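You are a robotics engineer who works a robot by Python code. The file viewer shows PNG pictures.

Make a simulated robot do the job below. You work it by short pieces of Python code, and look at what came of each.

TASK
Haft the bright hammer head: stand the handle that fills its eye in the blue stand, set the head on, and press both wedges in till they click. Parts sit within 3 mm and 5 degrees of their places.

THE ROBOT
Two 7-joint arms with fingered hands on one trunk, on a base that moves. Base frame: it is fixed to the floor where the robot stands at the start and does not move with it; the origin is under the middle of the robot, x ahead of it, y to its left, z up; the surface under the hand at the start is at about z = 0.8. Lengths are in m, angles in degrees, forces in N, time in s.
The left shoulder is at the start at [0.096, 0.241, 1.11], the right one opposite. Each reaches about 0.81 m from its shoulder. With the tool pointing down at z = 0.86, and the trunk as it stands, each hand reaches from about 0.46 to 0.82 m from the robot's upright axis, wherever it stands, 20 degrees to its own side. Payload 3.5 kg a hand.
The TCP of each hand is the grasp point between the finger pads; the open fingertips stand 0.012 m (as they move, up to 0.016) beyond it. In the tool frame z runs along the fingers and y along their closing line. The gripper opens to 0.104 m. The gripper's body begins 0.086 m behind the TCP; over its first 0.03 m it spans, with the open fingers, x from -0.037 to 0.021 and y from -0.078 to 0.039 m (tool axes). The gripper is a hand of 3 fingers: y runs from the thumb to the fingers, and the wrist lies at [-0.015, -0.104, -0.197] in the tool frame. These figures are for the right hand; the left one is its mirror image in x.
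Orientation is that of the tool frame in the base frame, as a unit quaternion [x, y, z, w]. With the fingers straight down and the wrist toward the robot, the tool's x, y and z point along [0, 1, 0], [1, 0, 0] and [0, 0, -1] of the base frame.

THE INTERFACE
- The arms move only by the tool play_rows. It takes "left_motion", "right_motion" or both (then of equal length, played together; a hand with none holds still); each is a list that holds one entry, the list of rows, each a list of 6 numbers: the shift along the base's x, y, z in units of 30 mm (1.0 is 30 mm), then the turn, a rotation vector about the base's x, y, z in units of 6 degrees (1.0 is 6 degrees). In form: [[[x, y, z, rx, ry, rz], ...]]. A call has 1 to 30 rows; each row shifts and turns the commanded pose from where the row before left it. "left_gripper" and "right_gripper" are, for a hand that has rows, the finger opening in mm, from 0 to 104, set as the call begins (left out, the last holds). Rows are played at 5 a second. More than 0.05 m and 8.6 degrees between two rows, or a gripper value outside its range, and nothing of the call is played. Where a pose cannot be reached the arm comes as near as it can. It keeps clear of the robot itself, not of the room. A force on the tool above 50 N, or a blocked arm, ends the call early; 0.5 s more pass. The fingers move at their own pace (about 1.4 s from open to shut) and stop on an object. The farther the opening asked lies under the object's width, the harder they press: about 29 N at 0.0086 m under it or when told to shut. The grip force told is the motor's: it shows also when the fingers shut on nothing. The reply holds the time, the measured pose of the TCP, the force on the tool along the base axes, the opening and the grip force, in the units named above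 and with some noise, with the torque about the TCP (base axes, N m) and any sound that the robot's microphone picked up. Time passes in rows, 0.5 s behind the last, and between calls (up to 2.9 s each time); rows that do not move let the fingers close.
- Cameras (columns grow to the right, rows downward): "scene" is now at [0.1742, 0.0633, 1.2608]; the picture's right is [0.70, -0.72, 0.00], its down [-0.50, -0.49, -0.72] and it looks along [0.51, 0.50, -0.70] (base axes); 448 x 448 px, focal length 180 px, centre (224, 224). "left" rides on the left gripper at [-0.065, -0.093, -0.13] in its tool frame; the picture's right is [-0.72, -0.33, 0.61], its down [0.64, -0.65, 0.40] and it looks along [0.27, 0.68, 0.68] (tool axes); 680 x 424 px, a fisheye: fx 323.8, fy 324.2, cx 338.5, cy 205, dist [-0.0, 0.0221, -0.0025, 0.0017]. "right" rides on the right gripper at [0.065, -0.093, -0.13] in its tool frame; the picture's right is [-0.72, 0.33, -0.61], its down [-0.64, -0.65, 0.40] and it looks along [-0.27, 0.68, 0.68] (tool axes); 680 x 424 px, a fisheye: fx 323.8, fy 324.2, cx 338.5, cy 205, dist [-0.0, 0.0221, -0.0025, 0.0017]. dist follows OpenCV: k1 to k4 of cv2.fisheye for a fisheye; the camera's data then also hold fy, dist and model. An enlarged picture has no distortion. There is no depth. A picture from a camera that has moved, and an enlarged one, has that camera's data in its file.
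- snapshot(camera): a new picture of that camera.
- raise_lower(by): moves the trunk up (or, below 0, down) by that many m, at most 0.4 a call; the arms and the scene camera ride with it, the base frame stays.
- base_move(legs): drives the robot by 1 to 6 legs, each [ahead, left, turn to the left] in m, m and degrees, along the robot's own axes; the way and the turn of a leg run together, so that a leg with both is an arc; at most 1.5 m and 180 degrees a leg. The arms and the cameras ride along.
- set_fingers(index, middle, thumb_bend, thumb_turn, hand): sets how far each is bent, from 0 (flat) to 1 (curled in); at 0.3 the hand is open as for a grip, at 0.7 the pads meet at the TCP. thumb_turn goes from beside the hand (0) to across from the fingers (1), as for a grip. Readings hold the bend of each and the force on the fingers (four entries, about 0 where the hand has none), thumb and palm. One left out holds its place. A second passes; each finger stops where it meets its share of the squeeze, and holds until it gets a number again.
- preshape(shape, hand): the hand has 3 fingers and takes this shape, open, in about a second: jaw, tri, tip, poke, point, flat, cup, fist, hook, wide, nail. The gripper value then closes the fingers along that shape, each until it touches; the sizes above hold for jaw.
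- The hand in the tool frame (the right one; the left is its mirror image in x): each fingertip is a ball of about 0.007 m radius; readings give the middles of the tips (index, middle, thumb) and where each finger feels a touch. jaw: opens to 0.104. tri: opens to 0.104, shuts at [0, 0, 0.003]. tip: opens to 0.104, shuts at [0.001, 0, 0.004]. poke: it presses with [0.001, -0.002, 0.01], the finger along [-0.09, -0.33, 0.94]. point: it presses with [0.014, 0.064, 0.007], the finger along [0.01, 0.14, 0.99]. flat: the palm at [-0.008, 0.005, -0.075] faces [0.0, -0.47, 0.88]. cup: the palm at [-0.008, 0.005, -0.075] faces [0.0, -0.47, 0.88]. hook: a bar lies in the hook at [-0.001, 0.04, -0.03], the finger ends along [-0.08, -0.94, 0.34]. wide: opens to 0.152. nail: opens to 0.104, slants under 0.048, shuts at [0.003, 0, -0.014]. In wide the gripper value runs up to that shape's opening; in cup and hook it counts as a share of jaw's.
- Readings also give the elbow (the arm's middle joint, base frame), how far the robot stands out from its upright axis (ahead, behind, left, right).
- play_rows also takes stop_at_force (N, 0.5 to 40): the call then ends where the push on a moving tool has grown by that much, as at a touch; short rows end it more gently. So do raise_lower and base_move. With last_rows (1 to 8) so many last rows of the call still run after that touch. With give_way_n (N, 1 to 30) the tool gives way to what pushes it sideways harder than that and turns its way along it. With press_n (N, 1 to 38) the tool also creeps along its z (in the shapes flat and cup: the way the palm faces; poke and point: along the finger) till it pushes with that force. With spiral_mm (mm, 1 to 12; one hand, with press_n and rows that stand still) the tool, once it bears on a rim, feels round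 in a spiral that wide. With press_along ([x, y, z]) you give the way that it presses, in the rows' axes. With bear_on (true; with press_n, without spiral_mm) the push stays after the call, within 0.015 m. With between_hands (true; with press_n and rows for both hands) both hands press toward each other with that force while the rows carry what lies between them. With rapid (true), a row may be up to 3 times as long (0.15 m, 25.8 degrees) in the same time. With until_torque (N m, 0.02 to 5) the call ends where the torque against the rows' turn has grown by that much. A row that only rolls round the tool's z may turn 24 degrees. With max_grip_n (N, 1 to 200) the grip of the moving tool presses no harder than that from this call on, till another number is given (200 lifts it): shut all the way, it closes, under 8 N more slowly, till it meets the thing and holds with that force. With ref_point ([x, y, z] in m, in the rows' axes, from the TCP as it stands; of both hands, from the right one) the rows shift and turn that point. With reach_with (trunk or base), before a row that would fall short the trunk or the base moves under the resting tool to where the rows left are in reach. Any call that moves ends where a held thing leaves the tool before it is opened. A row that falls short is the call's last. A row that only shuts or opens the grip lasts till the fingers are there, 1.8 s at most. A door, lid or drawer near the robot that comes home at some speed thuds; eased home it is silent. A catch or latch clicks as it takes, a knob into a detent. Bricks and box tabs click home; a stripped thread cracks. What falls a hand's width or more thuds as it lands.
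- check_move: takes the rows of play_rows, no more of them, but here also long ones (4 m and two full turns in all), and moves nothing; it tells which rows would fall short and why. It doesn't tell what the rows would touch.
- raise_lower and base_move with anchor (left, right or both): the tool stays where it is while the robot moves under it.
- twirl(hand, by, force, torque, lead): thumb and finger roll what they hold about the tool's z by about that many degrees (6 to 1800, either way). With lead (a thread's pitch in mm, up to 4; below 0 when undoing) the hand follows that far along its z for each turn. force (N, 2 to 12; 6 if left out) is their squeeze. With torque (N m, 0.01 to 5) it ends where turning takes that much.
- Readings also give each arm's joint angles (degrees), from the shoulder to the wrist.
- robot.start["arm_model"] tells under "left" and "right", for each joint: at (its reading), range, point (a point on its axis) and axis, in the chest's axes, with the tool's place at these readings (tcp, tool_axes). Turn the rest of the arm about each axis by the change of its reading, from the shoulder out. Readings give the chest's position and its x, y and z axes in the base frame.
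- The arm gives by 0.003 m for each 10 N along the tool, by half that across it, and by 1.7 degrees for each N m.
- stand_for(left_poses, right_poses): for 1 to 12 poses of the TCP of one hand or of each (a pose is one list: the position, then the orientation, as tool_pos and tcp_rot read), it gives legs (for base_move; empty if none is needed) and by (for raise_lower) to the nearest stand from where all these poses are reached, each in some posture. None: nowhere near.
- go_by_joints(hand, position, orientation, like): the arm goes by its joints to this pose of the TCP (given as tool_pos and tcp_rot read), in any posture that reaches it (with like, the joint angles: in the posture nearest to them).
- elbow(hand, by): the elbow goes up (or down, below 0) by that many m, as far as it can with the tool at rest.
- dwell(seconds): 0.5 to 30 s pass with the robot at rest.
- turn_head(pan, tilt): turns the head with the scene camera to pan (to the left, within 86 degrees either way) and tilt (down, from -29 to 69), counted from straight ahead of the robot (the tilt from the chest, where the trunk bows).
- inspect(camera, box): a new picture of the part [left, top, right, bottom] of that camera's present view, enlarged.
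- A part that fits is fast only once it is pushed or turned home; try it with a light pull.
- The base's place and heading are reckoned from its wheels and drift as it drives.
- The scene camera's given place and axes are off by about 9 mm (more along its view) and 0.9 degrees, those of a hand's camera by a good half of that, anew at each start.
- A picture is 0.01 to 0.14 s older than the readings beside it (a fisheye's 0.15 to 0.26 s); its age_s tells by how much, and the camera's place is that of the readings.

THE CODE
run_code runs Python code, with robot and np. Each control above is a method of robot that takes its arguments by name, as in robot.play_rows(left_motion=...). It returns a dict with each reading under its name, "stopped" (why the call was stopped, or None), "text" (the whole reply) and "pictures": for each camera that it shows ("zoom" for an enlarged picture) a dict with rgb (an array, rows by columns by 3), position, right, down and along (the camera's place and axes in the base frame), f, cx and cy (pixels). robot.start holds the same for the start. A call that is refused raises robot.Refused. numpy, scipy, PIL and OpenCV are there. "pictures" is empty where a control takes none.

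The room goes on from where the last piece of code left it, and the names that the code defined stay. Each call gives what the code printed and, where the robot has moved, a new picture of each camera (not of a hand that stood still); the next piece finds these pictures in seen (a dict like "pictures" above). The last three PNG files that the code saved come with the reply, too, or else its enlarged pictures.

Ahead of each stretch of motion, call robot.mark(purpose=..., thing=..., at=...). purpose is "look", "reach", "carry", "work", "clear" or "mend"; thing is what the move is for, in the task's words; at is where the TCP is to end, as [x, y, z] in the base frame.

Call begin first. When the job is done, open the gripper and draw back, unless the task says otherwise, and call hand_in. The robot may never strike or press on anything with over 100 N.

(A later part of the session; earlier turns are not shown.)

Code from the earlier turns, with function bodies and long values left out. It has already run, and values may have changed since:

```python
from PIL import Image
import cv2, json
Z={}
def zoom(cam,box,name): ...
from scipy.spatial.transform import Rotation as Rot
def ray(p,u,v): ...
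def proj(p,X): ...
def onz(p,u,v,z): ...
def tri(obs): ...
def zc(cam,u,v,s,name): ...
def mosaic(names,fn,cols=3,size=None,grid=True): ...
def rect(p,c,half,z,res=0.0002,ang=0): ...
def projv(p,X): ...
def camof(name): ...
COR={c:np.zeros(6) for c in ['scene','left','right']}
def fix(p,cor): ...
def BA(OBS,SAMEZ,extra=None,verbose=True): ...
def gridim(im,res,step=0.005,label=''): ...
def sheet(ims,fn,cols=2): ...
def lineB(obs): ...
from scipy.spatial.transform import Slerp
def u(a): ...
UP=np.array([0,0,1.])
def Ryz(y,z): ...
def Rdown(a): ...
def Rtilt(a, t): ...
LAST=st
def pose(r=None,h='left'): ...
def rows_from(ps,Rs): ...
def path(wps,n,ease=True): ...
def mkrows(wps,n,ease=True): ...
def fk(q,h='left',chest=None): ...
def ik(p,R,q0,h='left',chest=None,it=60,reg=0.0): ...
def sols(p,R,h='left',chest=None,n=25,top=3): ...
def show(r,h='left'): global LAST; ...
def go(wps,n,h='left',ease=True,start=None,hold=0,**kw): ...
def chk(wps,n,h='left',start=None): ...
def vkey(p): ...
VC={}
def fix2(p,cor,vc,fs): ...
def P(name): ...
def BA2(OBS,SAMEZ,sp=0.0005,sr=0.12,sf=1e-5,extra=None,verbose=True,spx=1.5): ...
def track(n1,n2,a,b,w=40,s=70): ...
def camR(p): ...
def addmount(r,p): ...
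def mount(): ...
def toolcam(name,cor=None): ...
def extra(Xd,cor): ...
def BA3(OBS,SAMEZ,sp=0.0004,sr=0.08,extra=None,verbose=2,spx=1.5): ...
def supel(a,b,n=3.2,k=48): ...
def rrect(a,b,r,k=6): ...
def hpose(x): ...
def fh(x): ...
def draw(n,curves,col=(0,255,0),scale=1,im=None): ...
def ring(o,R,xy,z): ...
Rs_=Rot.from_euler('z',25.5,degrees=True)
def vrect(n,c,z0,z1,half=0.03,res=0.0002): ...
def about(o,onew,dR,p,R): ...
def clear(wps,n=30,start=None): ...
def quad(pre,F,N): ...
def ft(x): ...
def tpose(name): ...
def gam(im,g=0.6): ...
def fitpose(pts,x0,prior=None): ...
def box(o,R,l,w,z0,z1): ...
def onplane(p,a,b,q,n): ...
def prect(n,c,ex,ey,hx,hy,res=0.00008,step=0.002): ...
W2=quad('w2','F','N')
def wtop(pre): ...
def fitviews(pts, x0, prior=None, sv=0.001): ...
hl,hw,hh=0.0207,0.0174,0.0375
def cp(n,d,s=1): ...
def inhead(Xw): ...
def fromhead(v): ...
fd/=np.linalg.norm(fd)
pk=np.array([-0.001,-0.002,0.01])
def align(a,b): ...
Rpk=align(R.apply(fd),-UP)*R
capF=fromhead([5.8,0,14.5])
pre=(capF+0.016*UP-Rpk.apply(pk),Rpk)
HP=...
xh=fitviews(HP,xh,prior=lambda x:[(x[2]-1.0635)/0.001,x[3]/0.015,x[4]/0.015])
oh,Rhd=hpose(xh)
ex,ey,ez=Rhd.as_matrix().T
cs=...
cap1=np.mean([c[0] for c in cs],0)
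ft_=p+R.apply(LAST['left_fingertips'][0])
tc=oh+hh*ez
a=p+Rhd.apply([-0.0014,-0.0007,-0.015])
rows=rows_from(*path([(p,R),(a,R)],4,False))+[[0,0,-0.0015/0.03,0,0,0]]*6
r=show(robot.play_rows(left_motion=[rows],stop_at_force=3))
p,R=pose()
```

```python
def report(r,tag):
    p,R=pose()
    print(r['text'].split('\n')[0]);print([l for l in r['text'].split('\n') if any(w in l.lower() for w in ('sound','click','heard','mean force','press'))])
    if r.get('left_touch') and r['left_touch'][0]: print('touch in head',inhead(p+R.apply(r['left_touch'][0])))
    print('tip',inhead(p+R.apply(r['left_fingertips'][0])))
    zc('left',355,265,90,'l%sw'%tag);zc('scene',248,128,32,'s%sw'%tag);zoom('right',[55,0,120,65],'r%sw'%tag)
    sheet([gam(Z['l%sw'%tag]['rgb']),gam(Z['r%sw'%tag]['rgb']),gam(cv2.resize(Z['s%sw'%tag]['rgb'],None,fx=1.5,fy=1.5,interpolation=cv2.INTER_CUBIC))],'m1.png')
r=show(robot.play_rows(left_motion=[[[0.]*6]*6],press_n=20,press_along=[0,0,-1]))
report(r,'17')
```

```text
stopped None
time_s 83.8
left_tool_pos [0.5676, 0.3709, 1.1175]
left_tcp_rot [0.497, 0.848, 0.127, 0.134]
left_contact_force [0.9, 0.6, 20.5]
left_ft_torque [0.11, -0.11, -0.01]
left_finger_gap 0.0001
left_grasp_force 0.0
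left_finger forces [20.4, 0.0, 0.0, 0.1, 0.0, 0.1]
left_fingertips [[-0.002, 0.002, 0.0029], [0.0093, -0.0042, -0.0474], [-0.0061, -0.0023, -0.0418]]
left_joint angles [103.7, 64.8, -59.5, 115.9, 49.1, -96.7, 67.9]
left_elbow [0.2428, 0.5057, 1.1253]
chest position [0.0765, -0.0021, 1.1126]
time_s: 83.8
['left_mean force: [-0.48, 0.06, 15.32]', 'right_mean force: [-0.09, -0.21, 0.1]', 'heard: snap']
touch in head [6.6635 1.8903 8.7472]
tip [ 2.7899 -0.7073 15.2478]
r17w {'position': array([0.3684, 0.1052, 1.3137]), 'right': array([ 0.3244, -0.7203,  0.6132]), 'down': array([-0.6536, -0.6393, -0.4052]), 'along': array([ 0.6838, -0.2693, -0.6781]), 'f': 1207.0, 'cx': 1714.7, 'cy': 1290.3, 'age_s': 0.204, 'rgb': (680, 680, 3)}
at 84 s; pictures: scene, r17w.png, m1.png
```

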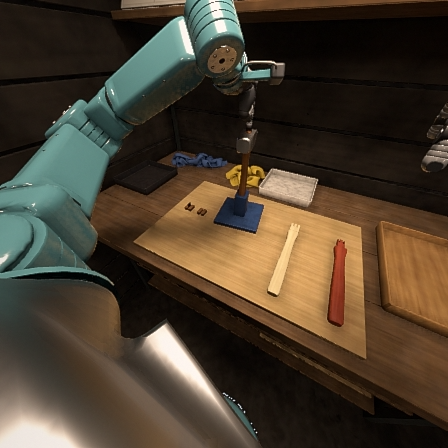

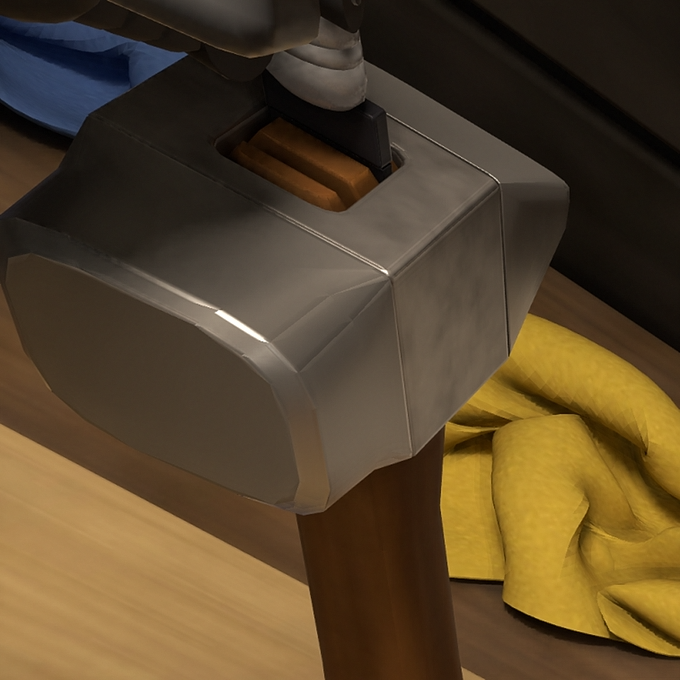

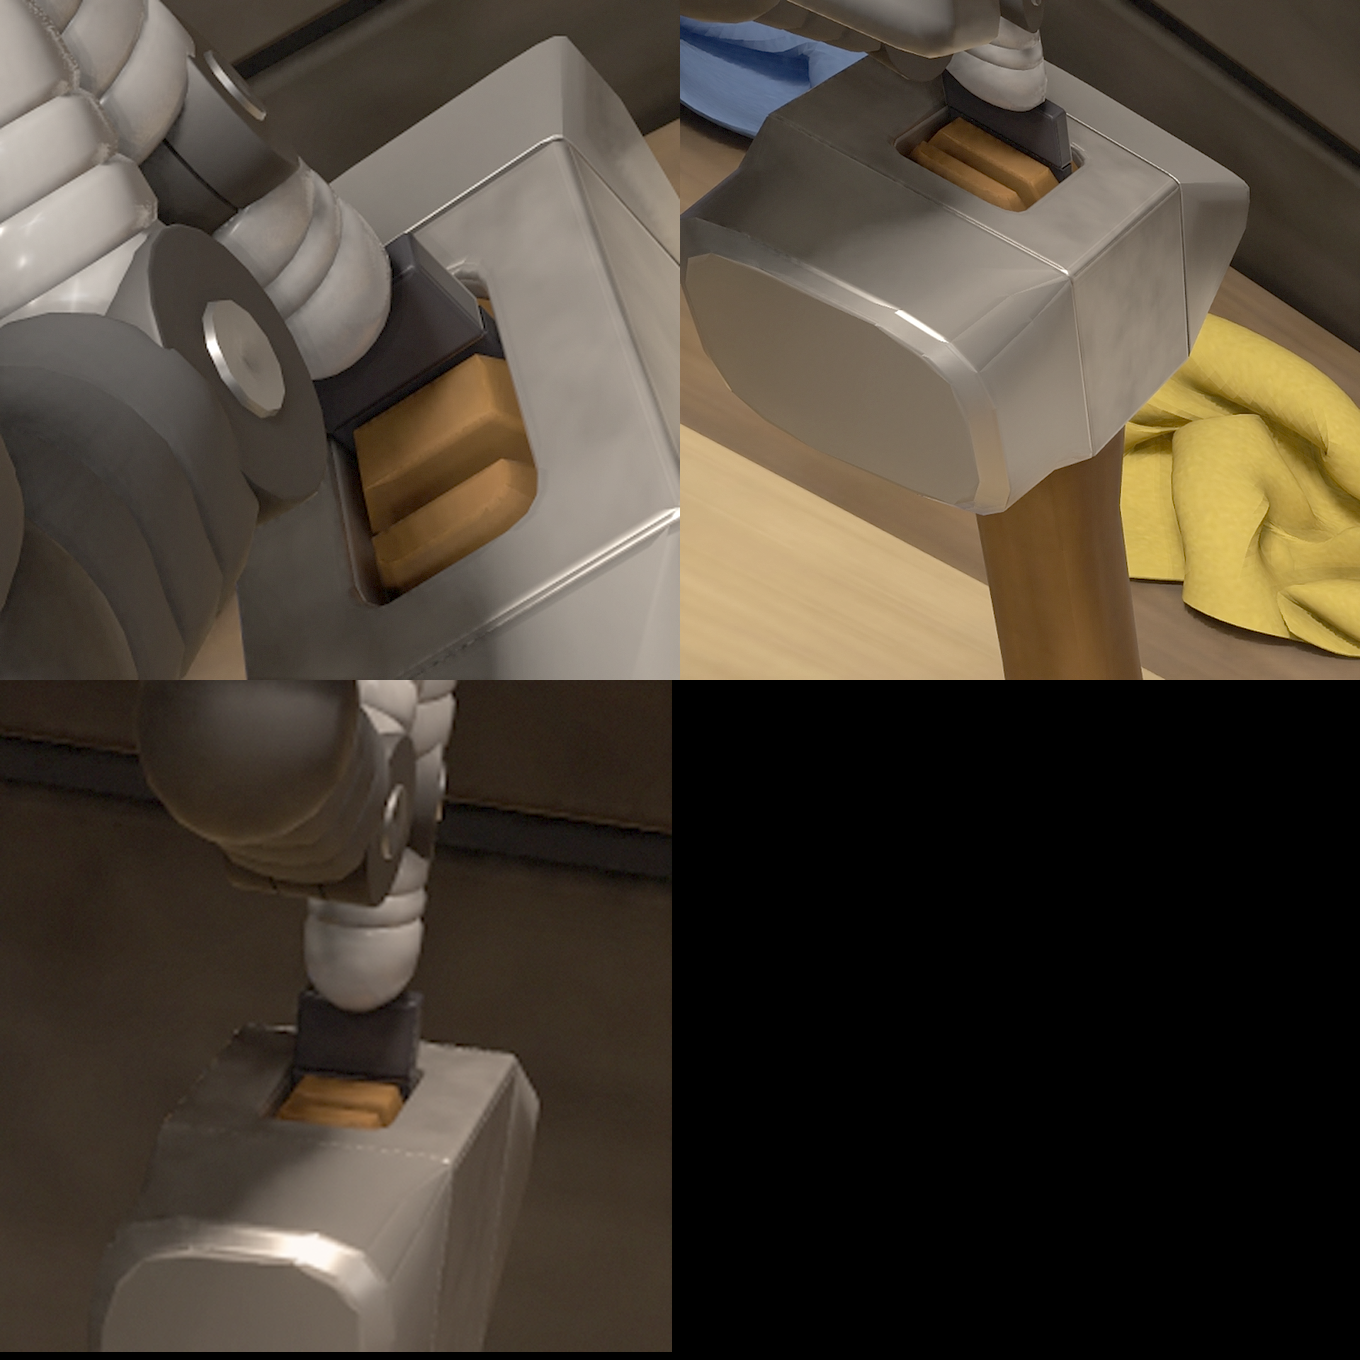

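```python
def handcloud():
    pts=[]
    for x_ in (-0.024,0.028):
        for y_,z_ in [(0.03,0.012),(-0.03,0.012),(0.06,-0.03),(-0.055,-0.03),(0.06,-0.07),(-0.065,-0.07),(0.04,-0.11),(-0.078,-0.11),(0,-0.05)]:
            pts.append([x_*(0.4 if z_>0 else 1),y_,z_])
    for c,rad in [((-0.065,-0.093,-0.13),0.03),((0.015,-0.104,-0.197),0.06),((0.01,-0.06,-0.15),0.05)]:
        for d in np.vstack([np.eye(3),-np.eye(3)]): pts.append(np.array(c)+rad*d)
    return np.array(pts)
HC=handcloud()
def dbox(Pw,c,half):
    q=np.abs(Rs_.inv().apply(Pw-c))-half;return np.linalg.norm(np.maximum(q,0),axis=1)
def clear2(wps,n=30,start=None):
    pp,rr=path([start or pose()]+wps,n,False);out=[]
    for i in range(n+1):
        W=pp[i]+rr[i].apply(HC)
        d=min(dbox(W,np.array([.5685,.3695,1.082]),np.array([.06,.018,.019])).min(),dbox(W,np.array([.568,.369,.95]),np.array([.024,.02,.13])).min())
        out.append(round(d*1000))
    print('clearance mm',out)
p,R=pose()
RW2=Rtilt(16.9,-20)
gW2=W2.copy();gW2[2]=0.8392;gW2=gW2-0.0035*np.array([*RW2.apply([0,0,1.])[:2],0])
wps=[(p+0.03*UP,R),(np.array([.475,.49,1.135]),Slerp([0,1],Rot.concatenate([R,RW2]))(0.5)),(np.array([.46,.525,1.0]),RW2),(gW2+0.04*UP,RW2)]
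clear2(wps);chk(wps+[(gW2,RW2)],30)
Rq=Rtilt(-63.7,-20);top=np.array([.563,.367,1.14])
wb=[(gW2+0.04*UP,RW2),(np.array([.47,.51,1.03]),Rtilt(-15,-20)),(np.array([.505,.44,1.15]),Rtilt(-50,-20)),(top,Rq)]
clear2(wb,start=(gW2,RW2))
chk(wps[:2]+[(gW2,RW2)]+wb[1:]+[(top-0.025*UP,Rq)],30)
```

```text
clearance mm [0, 13, 24, 24, 25, 25, 29, 43, 61, 80, 98, 112, 120, 124, 123, 121, 120, 120, 113, 103, 96, 91, 89, 89, 90, 90, 93, 98, 104, 104, 103]
every row is in reach
left fingertips at the last pose, as now bent (base frame): [[0.466, 0.528, 0.824], [0.464, 0.52, 0.875], [0.468, 0.509, 0.864]]
clearance mm [103, 103, 103, 103, 101, 98, 96, 93, 91, 88, 85, 82, 78, 75, 72, 69, 69, 64, 60, 60, 61, 64, 67, 62, 55, 47, 39, 33, 31, 29, 27]
every row is in reach
left fingertips at the last pose, as now bent (base frame): [[0.565, 0.365, 1.1], [0.556, 0.366, 1.151], [0.546, 0.36, 1.14]]
at 84 s; pictures: scene
```

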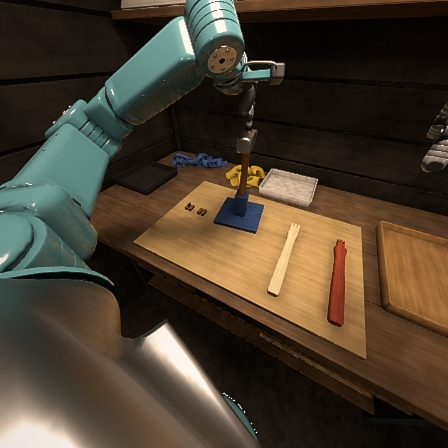

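```python
wps=[(p+0.036*UP,R),(np.array([.475,.49,1.14]),wps[1][1]),(np.array([.46,.525,1.0]),RW2),(gW2+0.043*UP,RW2)]
robot.mark(purpose='reach',thing='second wedge',at=[float(a) for a in gW2])
r=go(wps,21)
r=show(robot.preshape(shape='tip',hand='left'))
print([l for l in r['text'].split('\n') if 'heard' in l])
uv=proj(fix(r['pictures']['left'],COR['left']) if 'left' in r['pictures'] else fix(robot.snapshot(camera='left')['pictures']['left'],COR['left']),W2-0.008*UP);print(uv)
zc('left',uv[0],uv[1],80,'l18w');zc('scene',248,132,32,'s18w');zoom('right',[55,0,120,65],'r18w')
sheet([gam(draw('l18w',[wtop('w2')])),gam(Z['r18w']['rgb']),gam(cv2.resize(Z['s18w']['rgb'],None,fx=1.5,fy=1.5,interpolation=cv2.INTER_CUBIC))],'m1.png')
print(tpose('l18w')[0],pose()[0])
```

```text
rows 21 max step mm 34.1 deg 3.1
stopped None
time_s 88.5
left_tool_pos [0.4644, 0.5284, 0.8723]
left_tcp_rot [0.585, 0.791, 0.099, -0.15]
left_contact_force [0.7, 0.5, 0.1]
left_ft_torque [0.02, -0.01, 0.0]
left_finger_gap 0.0001
left_grasp_force 0.2
left_finger forces [0.0, 0.0, 0.0, 0.1, 0.0, 0.0]
left_fingertips [[-0.0025, 0.0006, 0.0026], [0.0093, -0.0042, -0.0474], [-0.0061, -0.0023, -0.0418]]
left_joint angles [76.7, 90.0, -73.2, 115.8, 46.0, -70.3, 46.2]
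left_elbow [0.1265, 0.5398, 1.1036]
chest position [0.077, -0.0002, 1.1131]
stopped None
time_s 89.4
left_tool_pos [0.4643, 0.5285, 0.8724]
left_tcp_rot [0.585, 0.791, 0.098, -0.149]
left_contact_force [-0.6, 0.8, -0.6]
left_ft_torque [0.01, -0.01, -0.02]
left_finger_gap 0.0955
left_grasp_force 0.0
left_finger forces [0.0, 0.0, 0.0, 0.1, 0.1, 0.0]
left_fingertips [[-0.0003, 0.0553, 0.0025], [0.0093, -0.0042, -0.0474], [-0.001, -0.0555, 0.0026]]
left_joint angles [76.7, 90.0, -73.2, 115.9, 46.0, -70.3, 46.2]
left_elbow [0.1265, 0.5398, 1.1036]
chest position [0.0771, -0.0002, 1.1131]
[]
[399.3097 266.4657]
r18w {'position': array([0.3713, 0.105 , 1.3117]), 'right': array([ 0.3261, -0.72  ,  0.6126]), 'down': array([-0.6531, -0.6401, -0.4046]), 'along': array([ 0.6835, -0.2681, -0.679 ]), 'f': 1207.0, 'cx': 1714.7, 'cy': 1290.3, 'age_s': 0.183, 'rgb': (680, 680, 3)}
[0.464  0.5295 0.8706] [0.4643 0.5285 0.8724]
at 90 s; pictures: scene, left, r18w.png, m1.png
```

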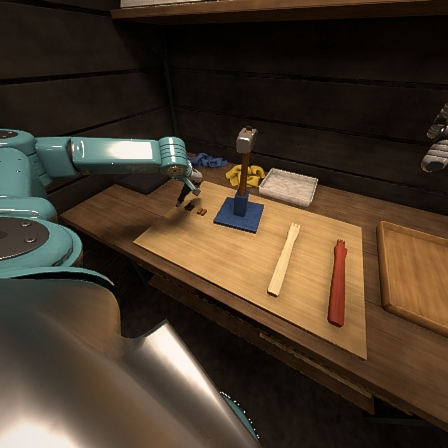

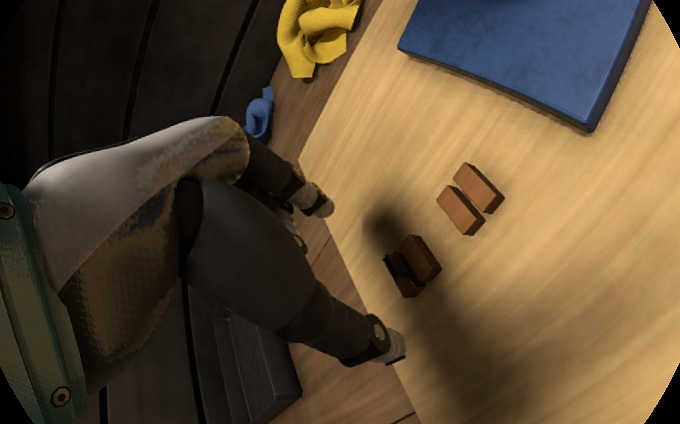

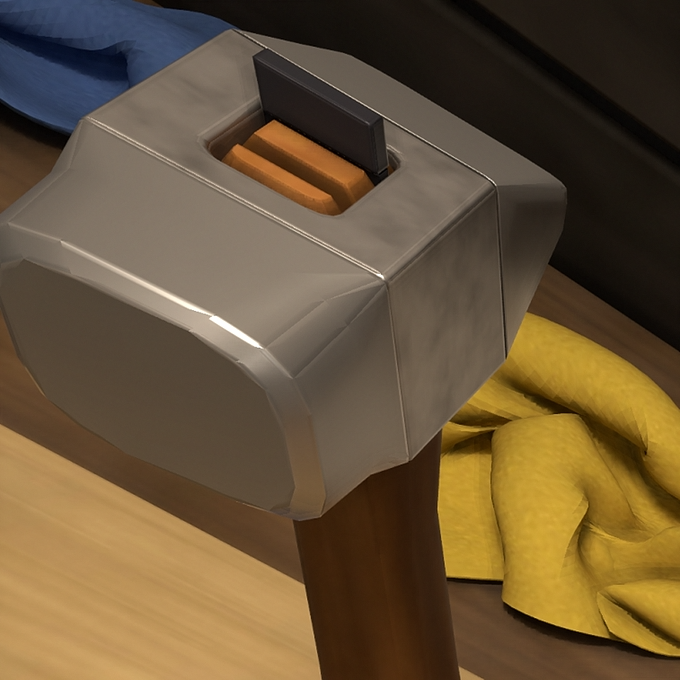

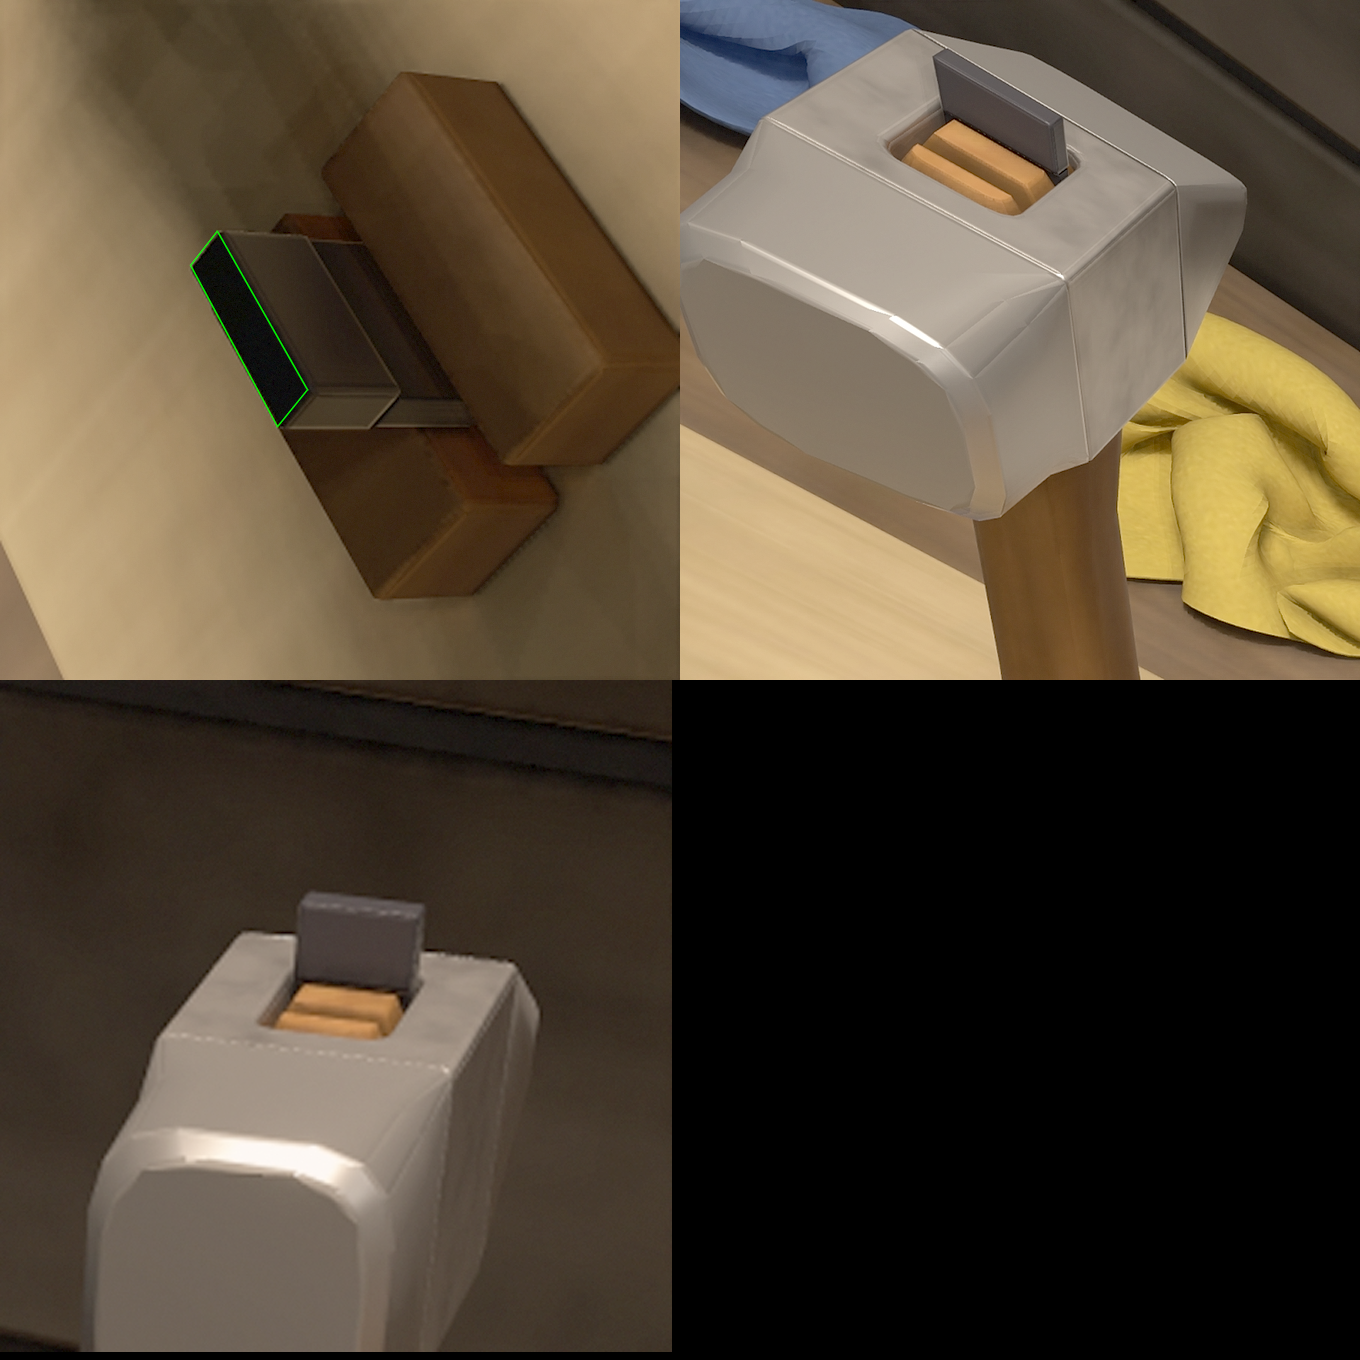

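```python
cpt=np.array([-0.0005,0,0.0035])
cW2=W2-0.0042*UP
gW2=cW2-RW2.apply(cpt)
p,R=pose();pc=(p+tpose('l18w')[0])/2
robot.mark(purpose='reach',thing='second wedge',at=[float(a) for a in gW2])
r=go([(gW2,RW2)],8,hold=2,left_gripper=27,start=(pc,R))
zc('left',355,268,100,'l19w');zc('scene',190,203,30,'s19w');zc('right',20,140,40,'r19w')
p,R=pose();pc,Rc=tpose('l19w')
R17=Rot.from_euler('z',16.9,degrees=True)
for nm,(a,B) in {'reading':(p,R),'picture':(pc,Rc)}.items(): print(nm,[(R17.inv().apply(a+B.apply(r['left_fingertips'][i])-cW2)*1000).round(1) for i in (0,2)])
sheet([gam(draw('l19w',[wtop('w2')])),gam(draw('s19w',[wtop('w2')],scale=1.5))],'m1.png')
```

```text
rows 8 max step mm 5.0 deg 0.2
stopped None
time_s 91.7
left_tool_pos [0.462, 0.5278, 0.8385]
left_tcp_rot [0.588, 0.79, 0.101, -0.14]
left_contact_force [-0.5, -0.6, 0.4]
left_ft_torque [0.01, 0.02, -0.02]
left_finger_gap 0.0254
left_grasp_force 0.0
left_finger forces [0.1, 0.0, 0.1, 0.1, 0.0, 0.1]
left_fingertips [[-0.0006, 0.0189, 0.0044], [0.0093, -0.0042, -0.0474], [0.0002, -0.0211, 0.0028]]
left_joint angles [72.8, 89.8, -76.0, 115.4, 40.9, -64.8, 51.2]
left_elbow [0.1251, 0.5419, 1.0991]
chest position [0.0771, -0.0002, 1.1131]
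reading [array([18.1, -0.3, -1.5]), array([-21.9,   0. ,   0.4])]
picture [array([18.9,  0.3, -1.4]), array([-21. ,   0.7,   0.6])]
at 92 s; pictures: scene, left, m1.png
```

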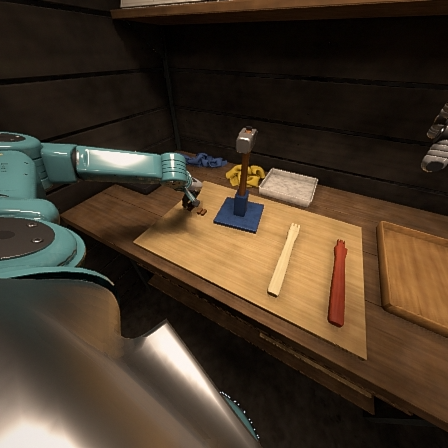

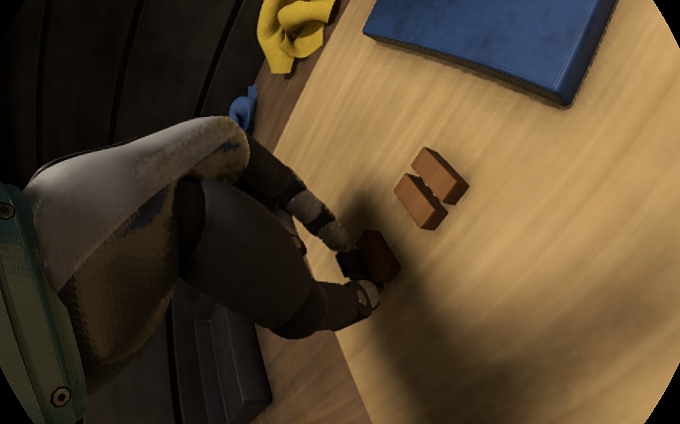

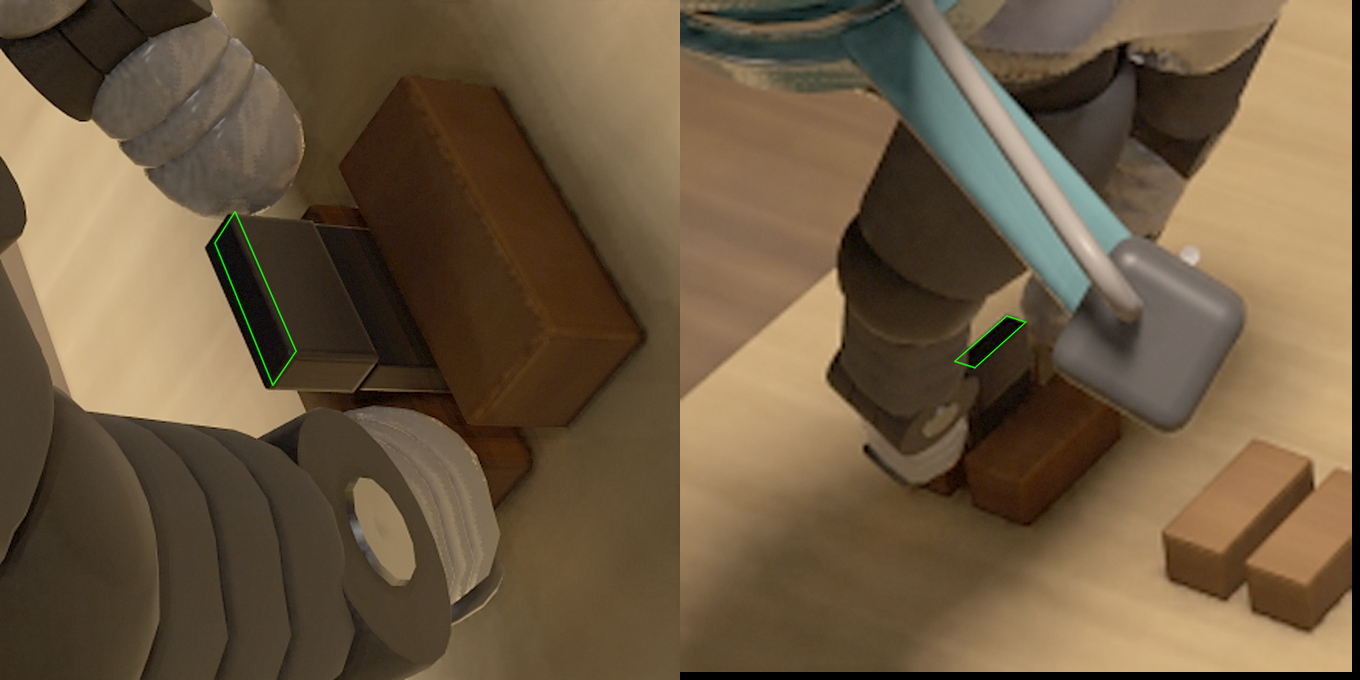

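```python
r=show(robot.play_rows(left_motion=[[[0.]*6]*3],left_gripper=0,max_grip_n=8))
print(r.get('left_touch'),r.get('left_mean force'))
zc('left',355,268,100,'l20w');Image.fromarray(gam(draw('l20w',[wtop('w2')]),0.5)).save('m1.png')
p,R=pose()
for i in (0,2): print((R17.inv().apply(p+R.apply(r['left_touch'][i])-cW2)*1000).round(1))
```

```text
stopped None
time_s 93.5
left_tool_pos [0.462, 0.5278, 0.8387]
left_tcp_rot [0.588, 0.79, 0.101, -0.14]
left_contact_force [-0.7, 0.4, -0.2]
left_ft_torque [0.02, 0.06, -0.01]
left_finger_gap 0.0103
left_grasp_force 7.8
left_finger forces [7.3, 0.0, 0.1, 0.1, 7.3, 0.0]
left_fingertips [[-0.0009, 0.0121, 0.0047], [0.009, -0.0032, -0.0538], [-0.0005, -0.0129, 0.0026]]
left_joint angles [72.8, 89.8, -76.0, 115.4, 40.9, -64.8, 51.2]
left_elbow [0.1251, 0.5419, 1.0991]
chest position [0.0771, -0.0002, 1.1131]
[[-0.0012, 0.0074, 0.0043], None, [-0.0009, -0.0071, 0.0029]] [0.16, 0.17, 0.12]
[ 6.6 -0.9 -1.4]
[-7.9 -1.   0.1]
at 93 s; pictures: scene, left, m1.png
```

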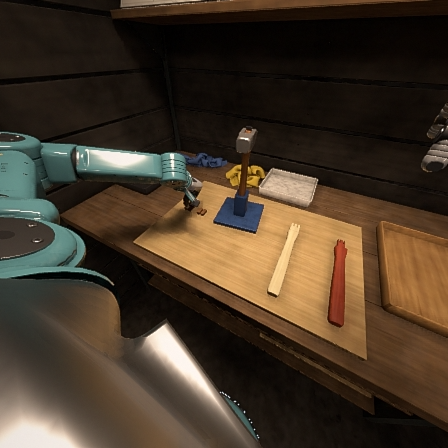

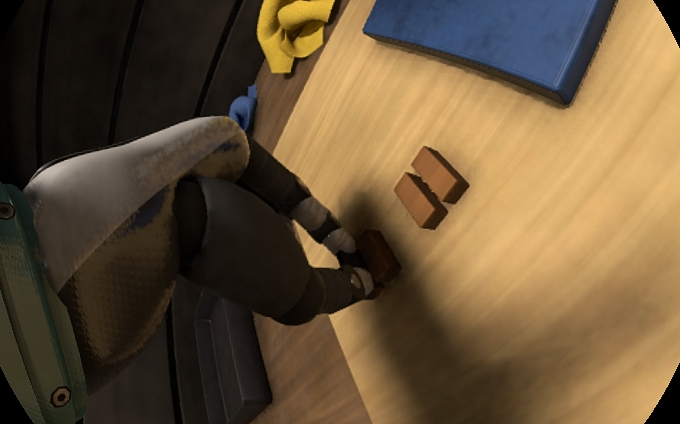

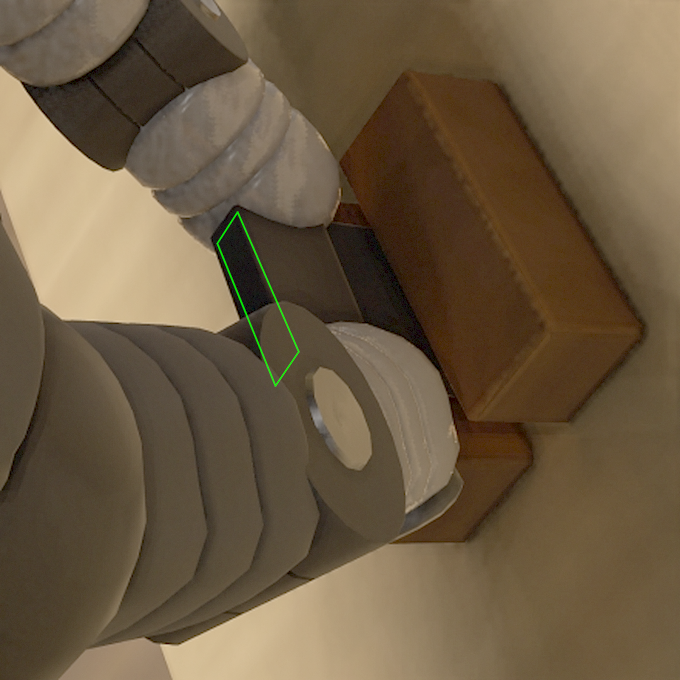

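```python
P20=pose()
tipW=W2-0.0245*UP
yaw=25.5+np.degrees(xh[5])
dR=Rot.from_euler('z',(yaw-90)-16.9,degrees=True)
hovW=about(tipW,fromhead([-5.0,0,11]),dR,*P20)
wb=[(P20[0]+0.04*UP,P20[1]),(np.array([.47,.51,1.03]),Rtilt(-15,-20)),(np.array([.51,.435,1.15]),Rtilt(-50,-20)),hovW]
clear2(wb);chk(wb+[(hovW[0]-0.022*UP,hovW[1])],30)
robot.mark(purpose='carry',thing='second wedge',at=[float(hovW[0][0]),float(hovW[0][1]),float(hovW[0][2]-0.021)])
r=go(wb,27,hold=3)
print(r.get('left_touch'),r.get('left_mean force'))
zc('left',368,265,76,'l21w');zc('left',385,275,150,'l21h');zc('scene',248,128,32,'s21w');zoom('right',[55,0,120,65],'r21w')
sheet([gam(Z['l21w']['rgb'],.5),gam(Z['l21h']['rgb']),gam(Z['r21w']['rgb'],.5),gam(cv2.resize(Z['s21w']['rgb'],None,fx=1.5,fy=1.5,interpolation=cv2.INTER_CUBIC),.5)],'m1.png')
```

```text
clearance mm [104, 104, 104, 103, 101, 99, 96, 94, 91, 88, 86, 83, 79, 75, 72, 69, 68, 64, 59, 57, 58, 61, 64, 59, 52, 45, 37, 32, 29, 25, 22]
every row is in reach
left fingertips at the last pose, as now bent (base frame): [[0.569, 0.357, 1.109], [0.553, 0.366, 1.167], [0.559, 0.38, 1.11]]
rows 27 max step mm 21.3 deg 4.3
stopped None
time_s 99.6
left_tool_pos [0.5631, 0.3671, 1.1343]
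left_tcp_rot [0.959, 0.223, 0.169, -0.04]
left_contact_force [0.1, -0.9, -0.4]
left_ft_torque [0.02, 0.02, 0.02]
left_finger_gap 0.0107
left_grasp_force 7.9
left_finger forces [7.7, 0.0, 0.0, 0.1, 7.6, 0.0]
left_fingertips [[-0.0013, 0.0118, 0.0038], [0.0085, -0.002, -0.0592], [-0.0004, -0.0132, 0.0029]]
left_joint angles [103.5, 58.1, -46.2, 82.5, 94.8, -94.4, -43.7]
left_elbow [0.2725, 0.487, 1.1328]
chest position [0.0769, -0.0008, 1.1124]
[[-0.0012, 0.0069, 0.0036], None, [-0.0011, -0.0082, 0.0034]] [0.43, -0.07, 0.1]
r21w {'position': array([0.3713, 0.105 , 1.3117]), 'right': array([ 0.3261, -0.72  ,  0.6126]), 'down': array([-0.6531, -0.6402, -0.4046]), 'along': array([ 0.6835, -0.2681, -0.679 ]), 'f': 1207.0, 'cx': 1714.7, 'cy': 1290.3, 'age_s': 0.21, 'rgb': (680, 680, 3)}
at 100 s; pictures: scene, left, r21w.png, m1.png
```

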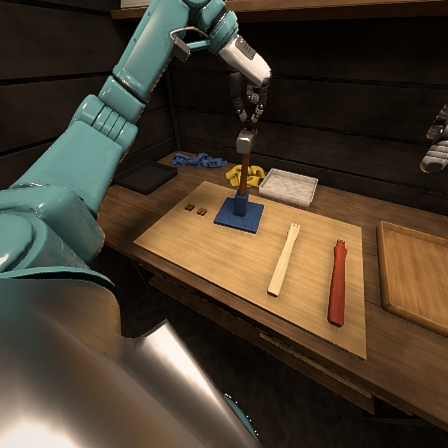

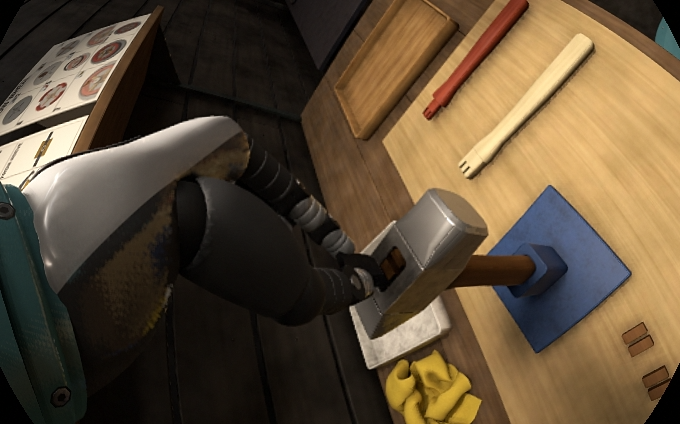

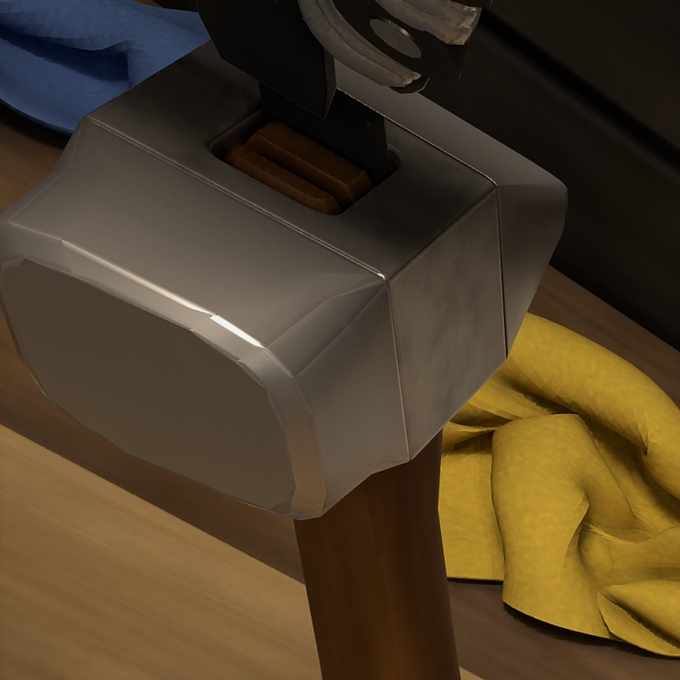

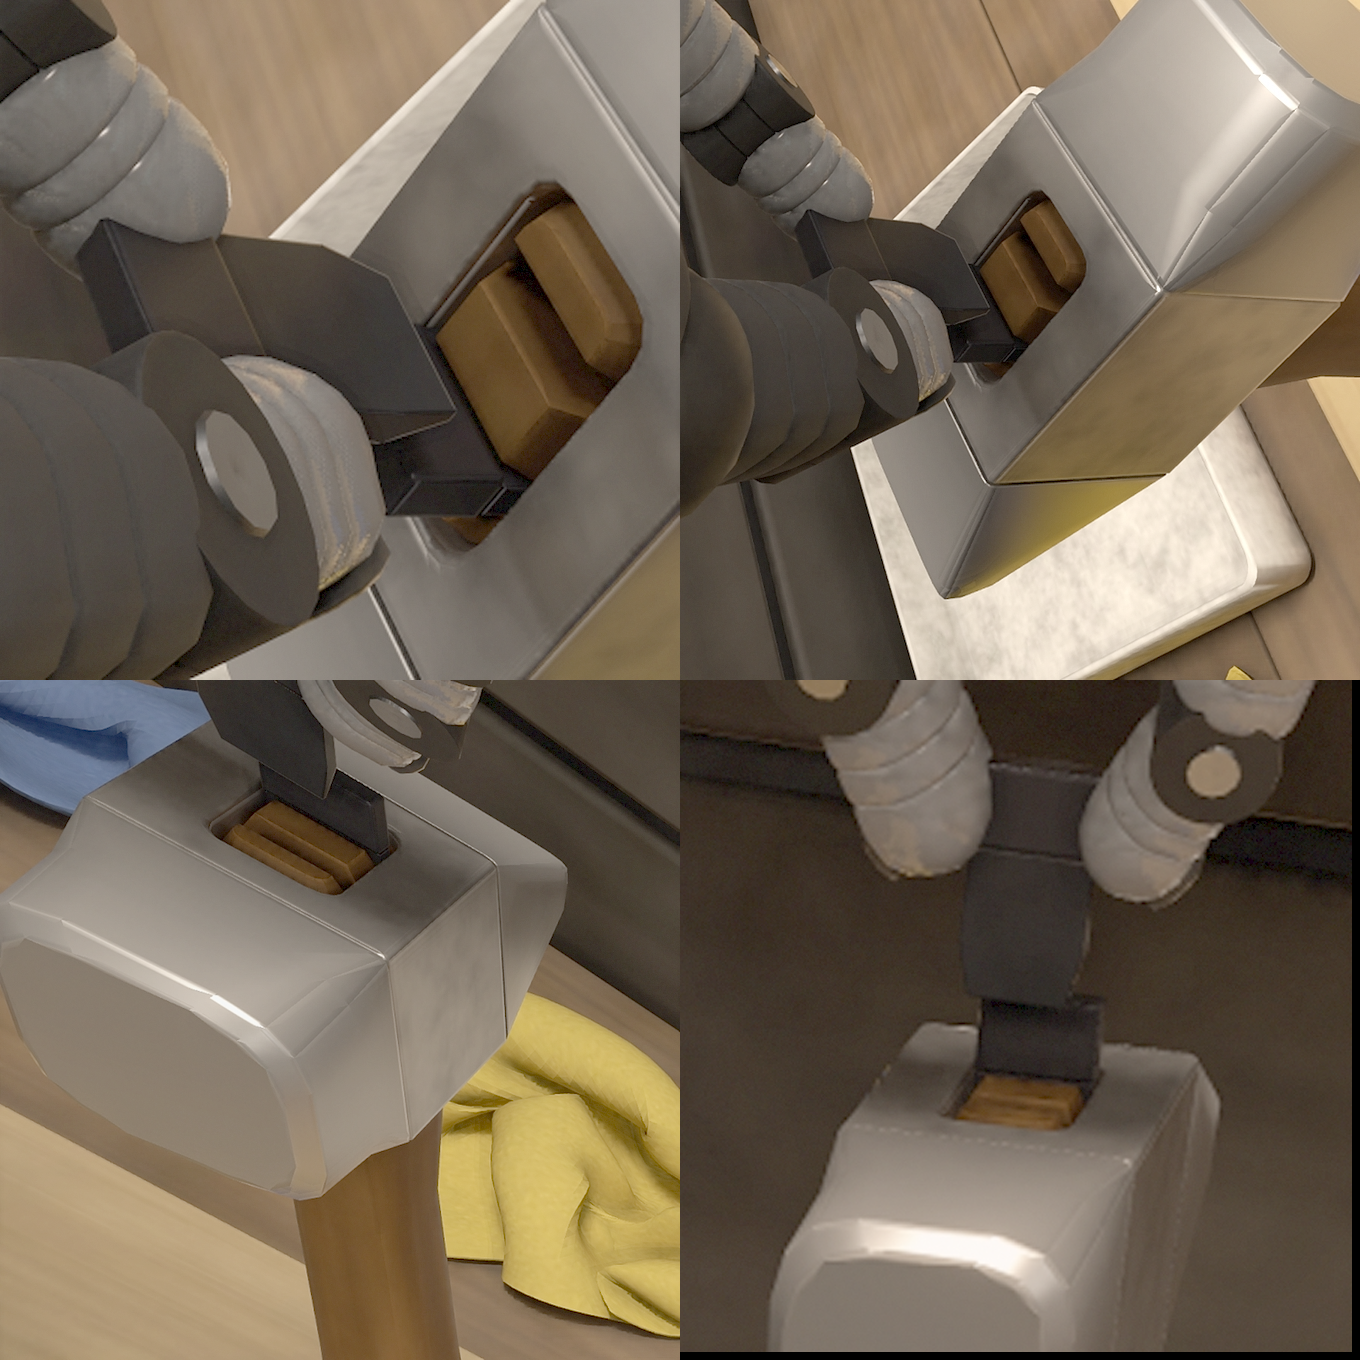

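```python
HP=cp('l21h',{'FR':(355,101),'FL':(481,292),'PL':(310,484),'FLb':(663,301),'PLb':(486,474)})+cp('r21w',{'FR':(384,280),'PR':(495,184),'FRb':(409,460),'PRb':(506,356),'FL':(88,118)})+cp('s21w',{'FR':(448,481),'FL':(160,443),'PR':(517,375),'PL':(241,343)},1.5)
xh=fitviews(HP,xh,prior=lambda x:[(x[2]-1.0635)/0.001,x[3]/0.015,x[4]/0.015])
oh,Rhd=hpose(xh);ex,ey,ez=Rhd.as_matrix().T;tc=oh+hh*ez
for nm,ob in {'tipR':[('l21w',389,276),('r21w',325,118),('s21w',388/1.5,324/1.5)],'tipL':[('l21w',455,410),('r21w',222,58),('s21w',290/1.5,313/1.5)],'stepR':[('l21w',217,240),('s21w',400/1.5,181/1.5)]}.items():
    t=tri([(P(n),a,b) for n,a,b in ob]);print(nm,inhead(t[0]).round(2),t[1])
WP=[('l21w',(389,276),(-.0003,-.006,0)),('l21w',(455,410),(-.0003,.006,0)),('l21w',(105,218),(-.0021,-.0071,.0245)),('l21w',(217,240),(-.0021,-.0072,.0157)),
('r21w',(325,118),(-.0003,-.006,0)),('r21w',(222,58),(-.0003,.006,0)),('s21w',(290/1.5,313/1.5),(-.0003,.006,0)),('s21w',(388/1.5,324/1.5),(-.0003,-.006,0)),('s21w',(400/1.5,181/1.5),(-.0021,-.0072,.0157)),('s21w',(293/1.5,172/1.5),(-.0021,.0072,.0157))]
xw=fitpose(WP,[*fromhead([-5,0,11]),0,0,0]);ow,Rw=hpose(xw)
print('wedge tip in head',inhead(ow),'rot in head',np.degrees((Rhd.inv()*Rw).as_rotvec()))
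cur=box(ow,Rw,.0022,.0072,.0157,.0245)+box(ow,Rw,.0016,.0072,.005,.0157)+[ring(ow,Rw,np.array([[0,.006],[0,-.006]]),0)]
sheet([gam(draw('l21w',cur),.5),gam(draw('r21w',cur),.5),gam(draw('s21w',cur,scale=1.5),.5),np.hstack([prect(n,tc,-ey,ex,0.012,0.02,0.00008) for n in ('l21w','r21w')])],'m1.png')
```

```text
l21h [ 0.6 -0.2  0.3]
r21w [-1.1  0.3  0.1]
s21w [ 0.4 -0.1 -0. ]
res mm [0.2 0.1 0.4 0.4 0.2 0.5 0.4 0.1 0.7 0.1 0.1 0.3 0.5 0.2]
o [0.5692 0.3697 1.063 ] stand axes [ 0.17 -0.31  0.99]
tipR [-4.15 -4.98 11.03] [np.float64(0.3), np.float64(0.2), np.float64(0.4)]
tipL [-4.14  6.99 11.22] [np.float64(0.1), np.float64(0.3), np.float64(0.4)]
stepR [-5.81 -5.25 26.88] [np.float64(0.1), np.float64(0.1)]
res mm [0.3 0.1 0.4 0.6 0.1 0.4 0.4 0.4 0.8 0.9]
o [0.5652 0.3687 1.1115] rot [-0.22  0.32 -0.63] in stand axes [-0.06  0.39 -0.63]
wedge tip in head [-3.7339  1.0237 11.0365] rot in head [-0.2325  0.7002 -1.62  ]
at 100 s; pictures: m1.png
```

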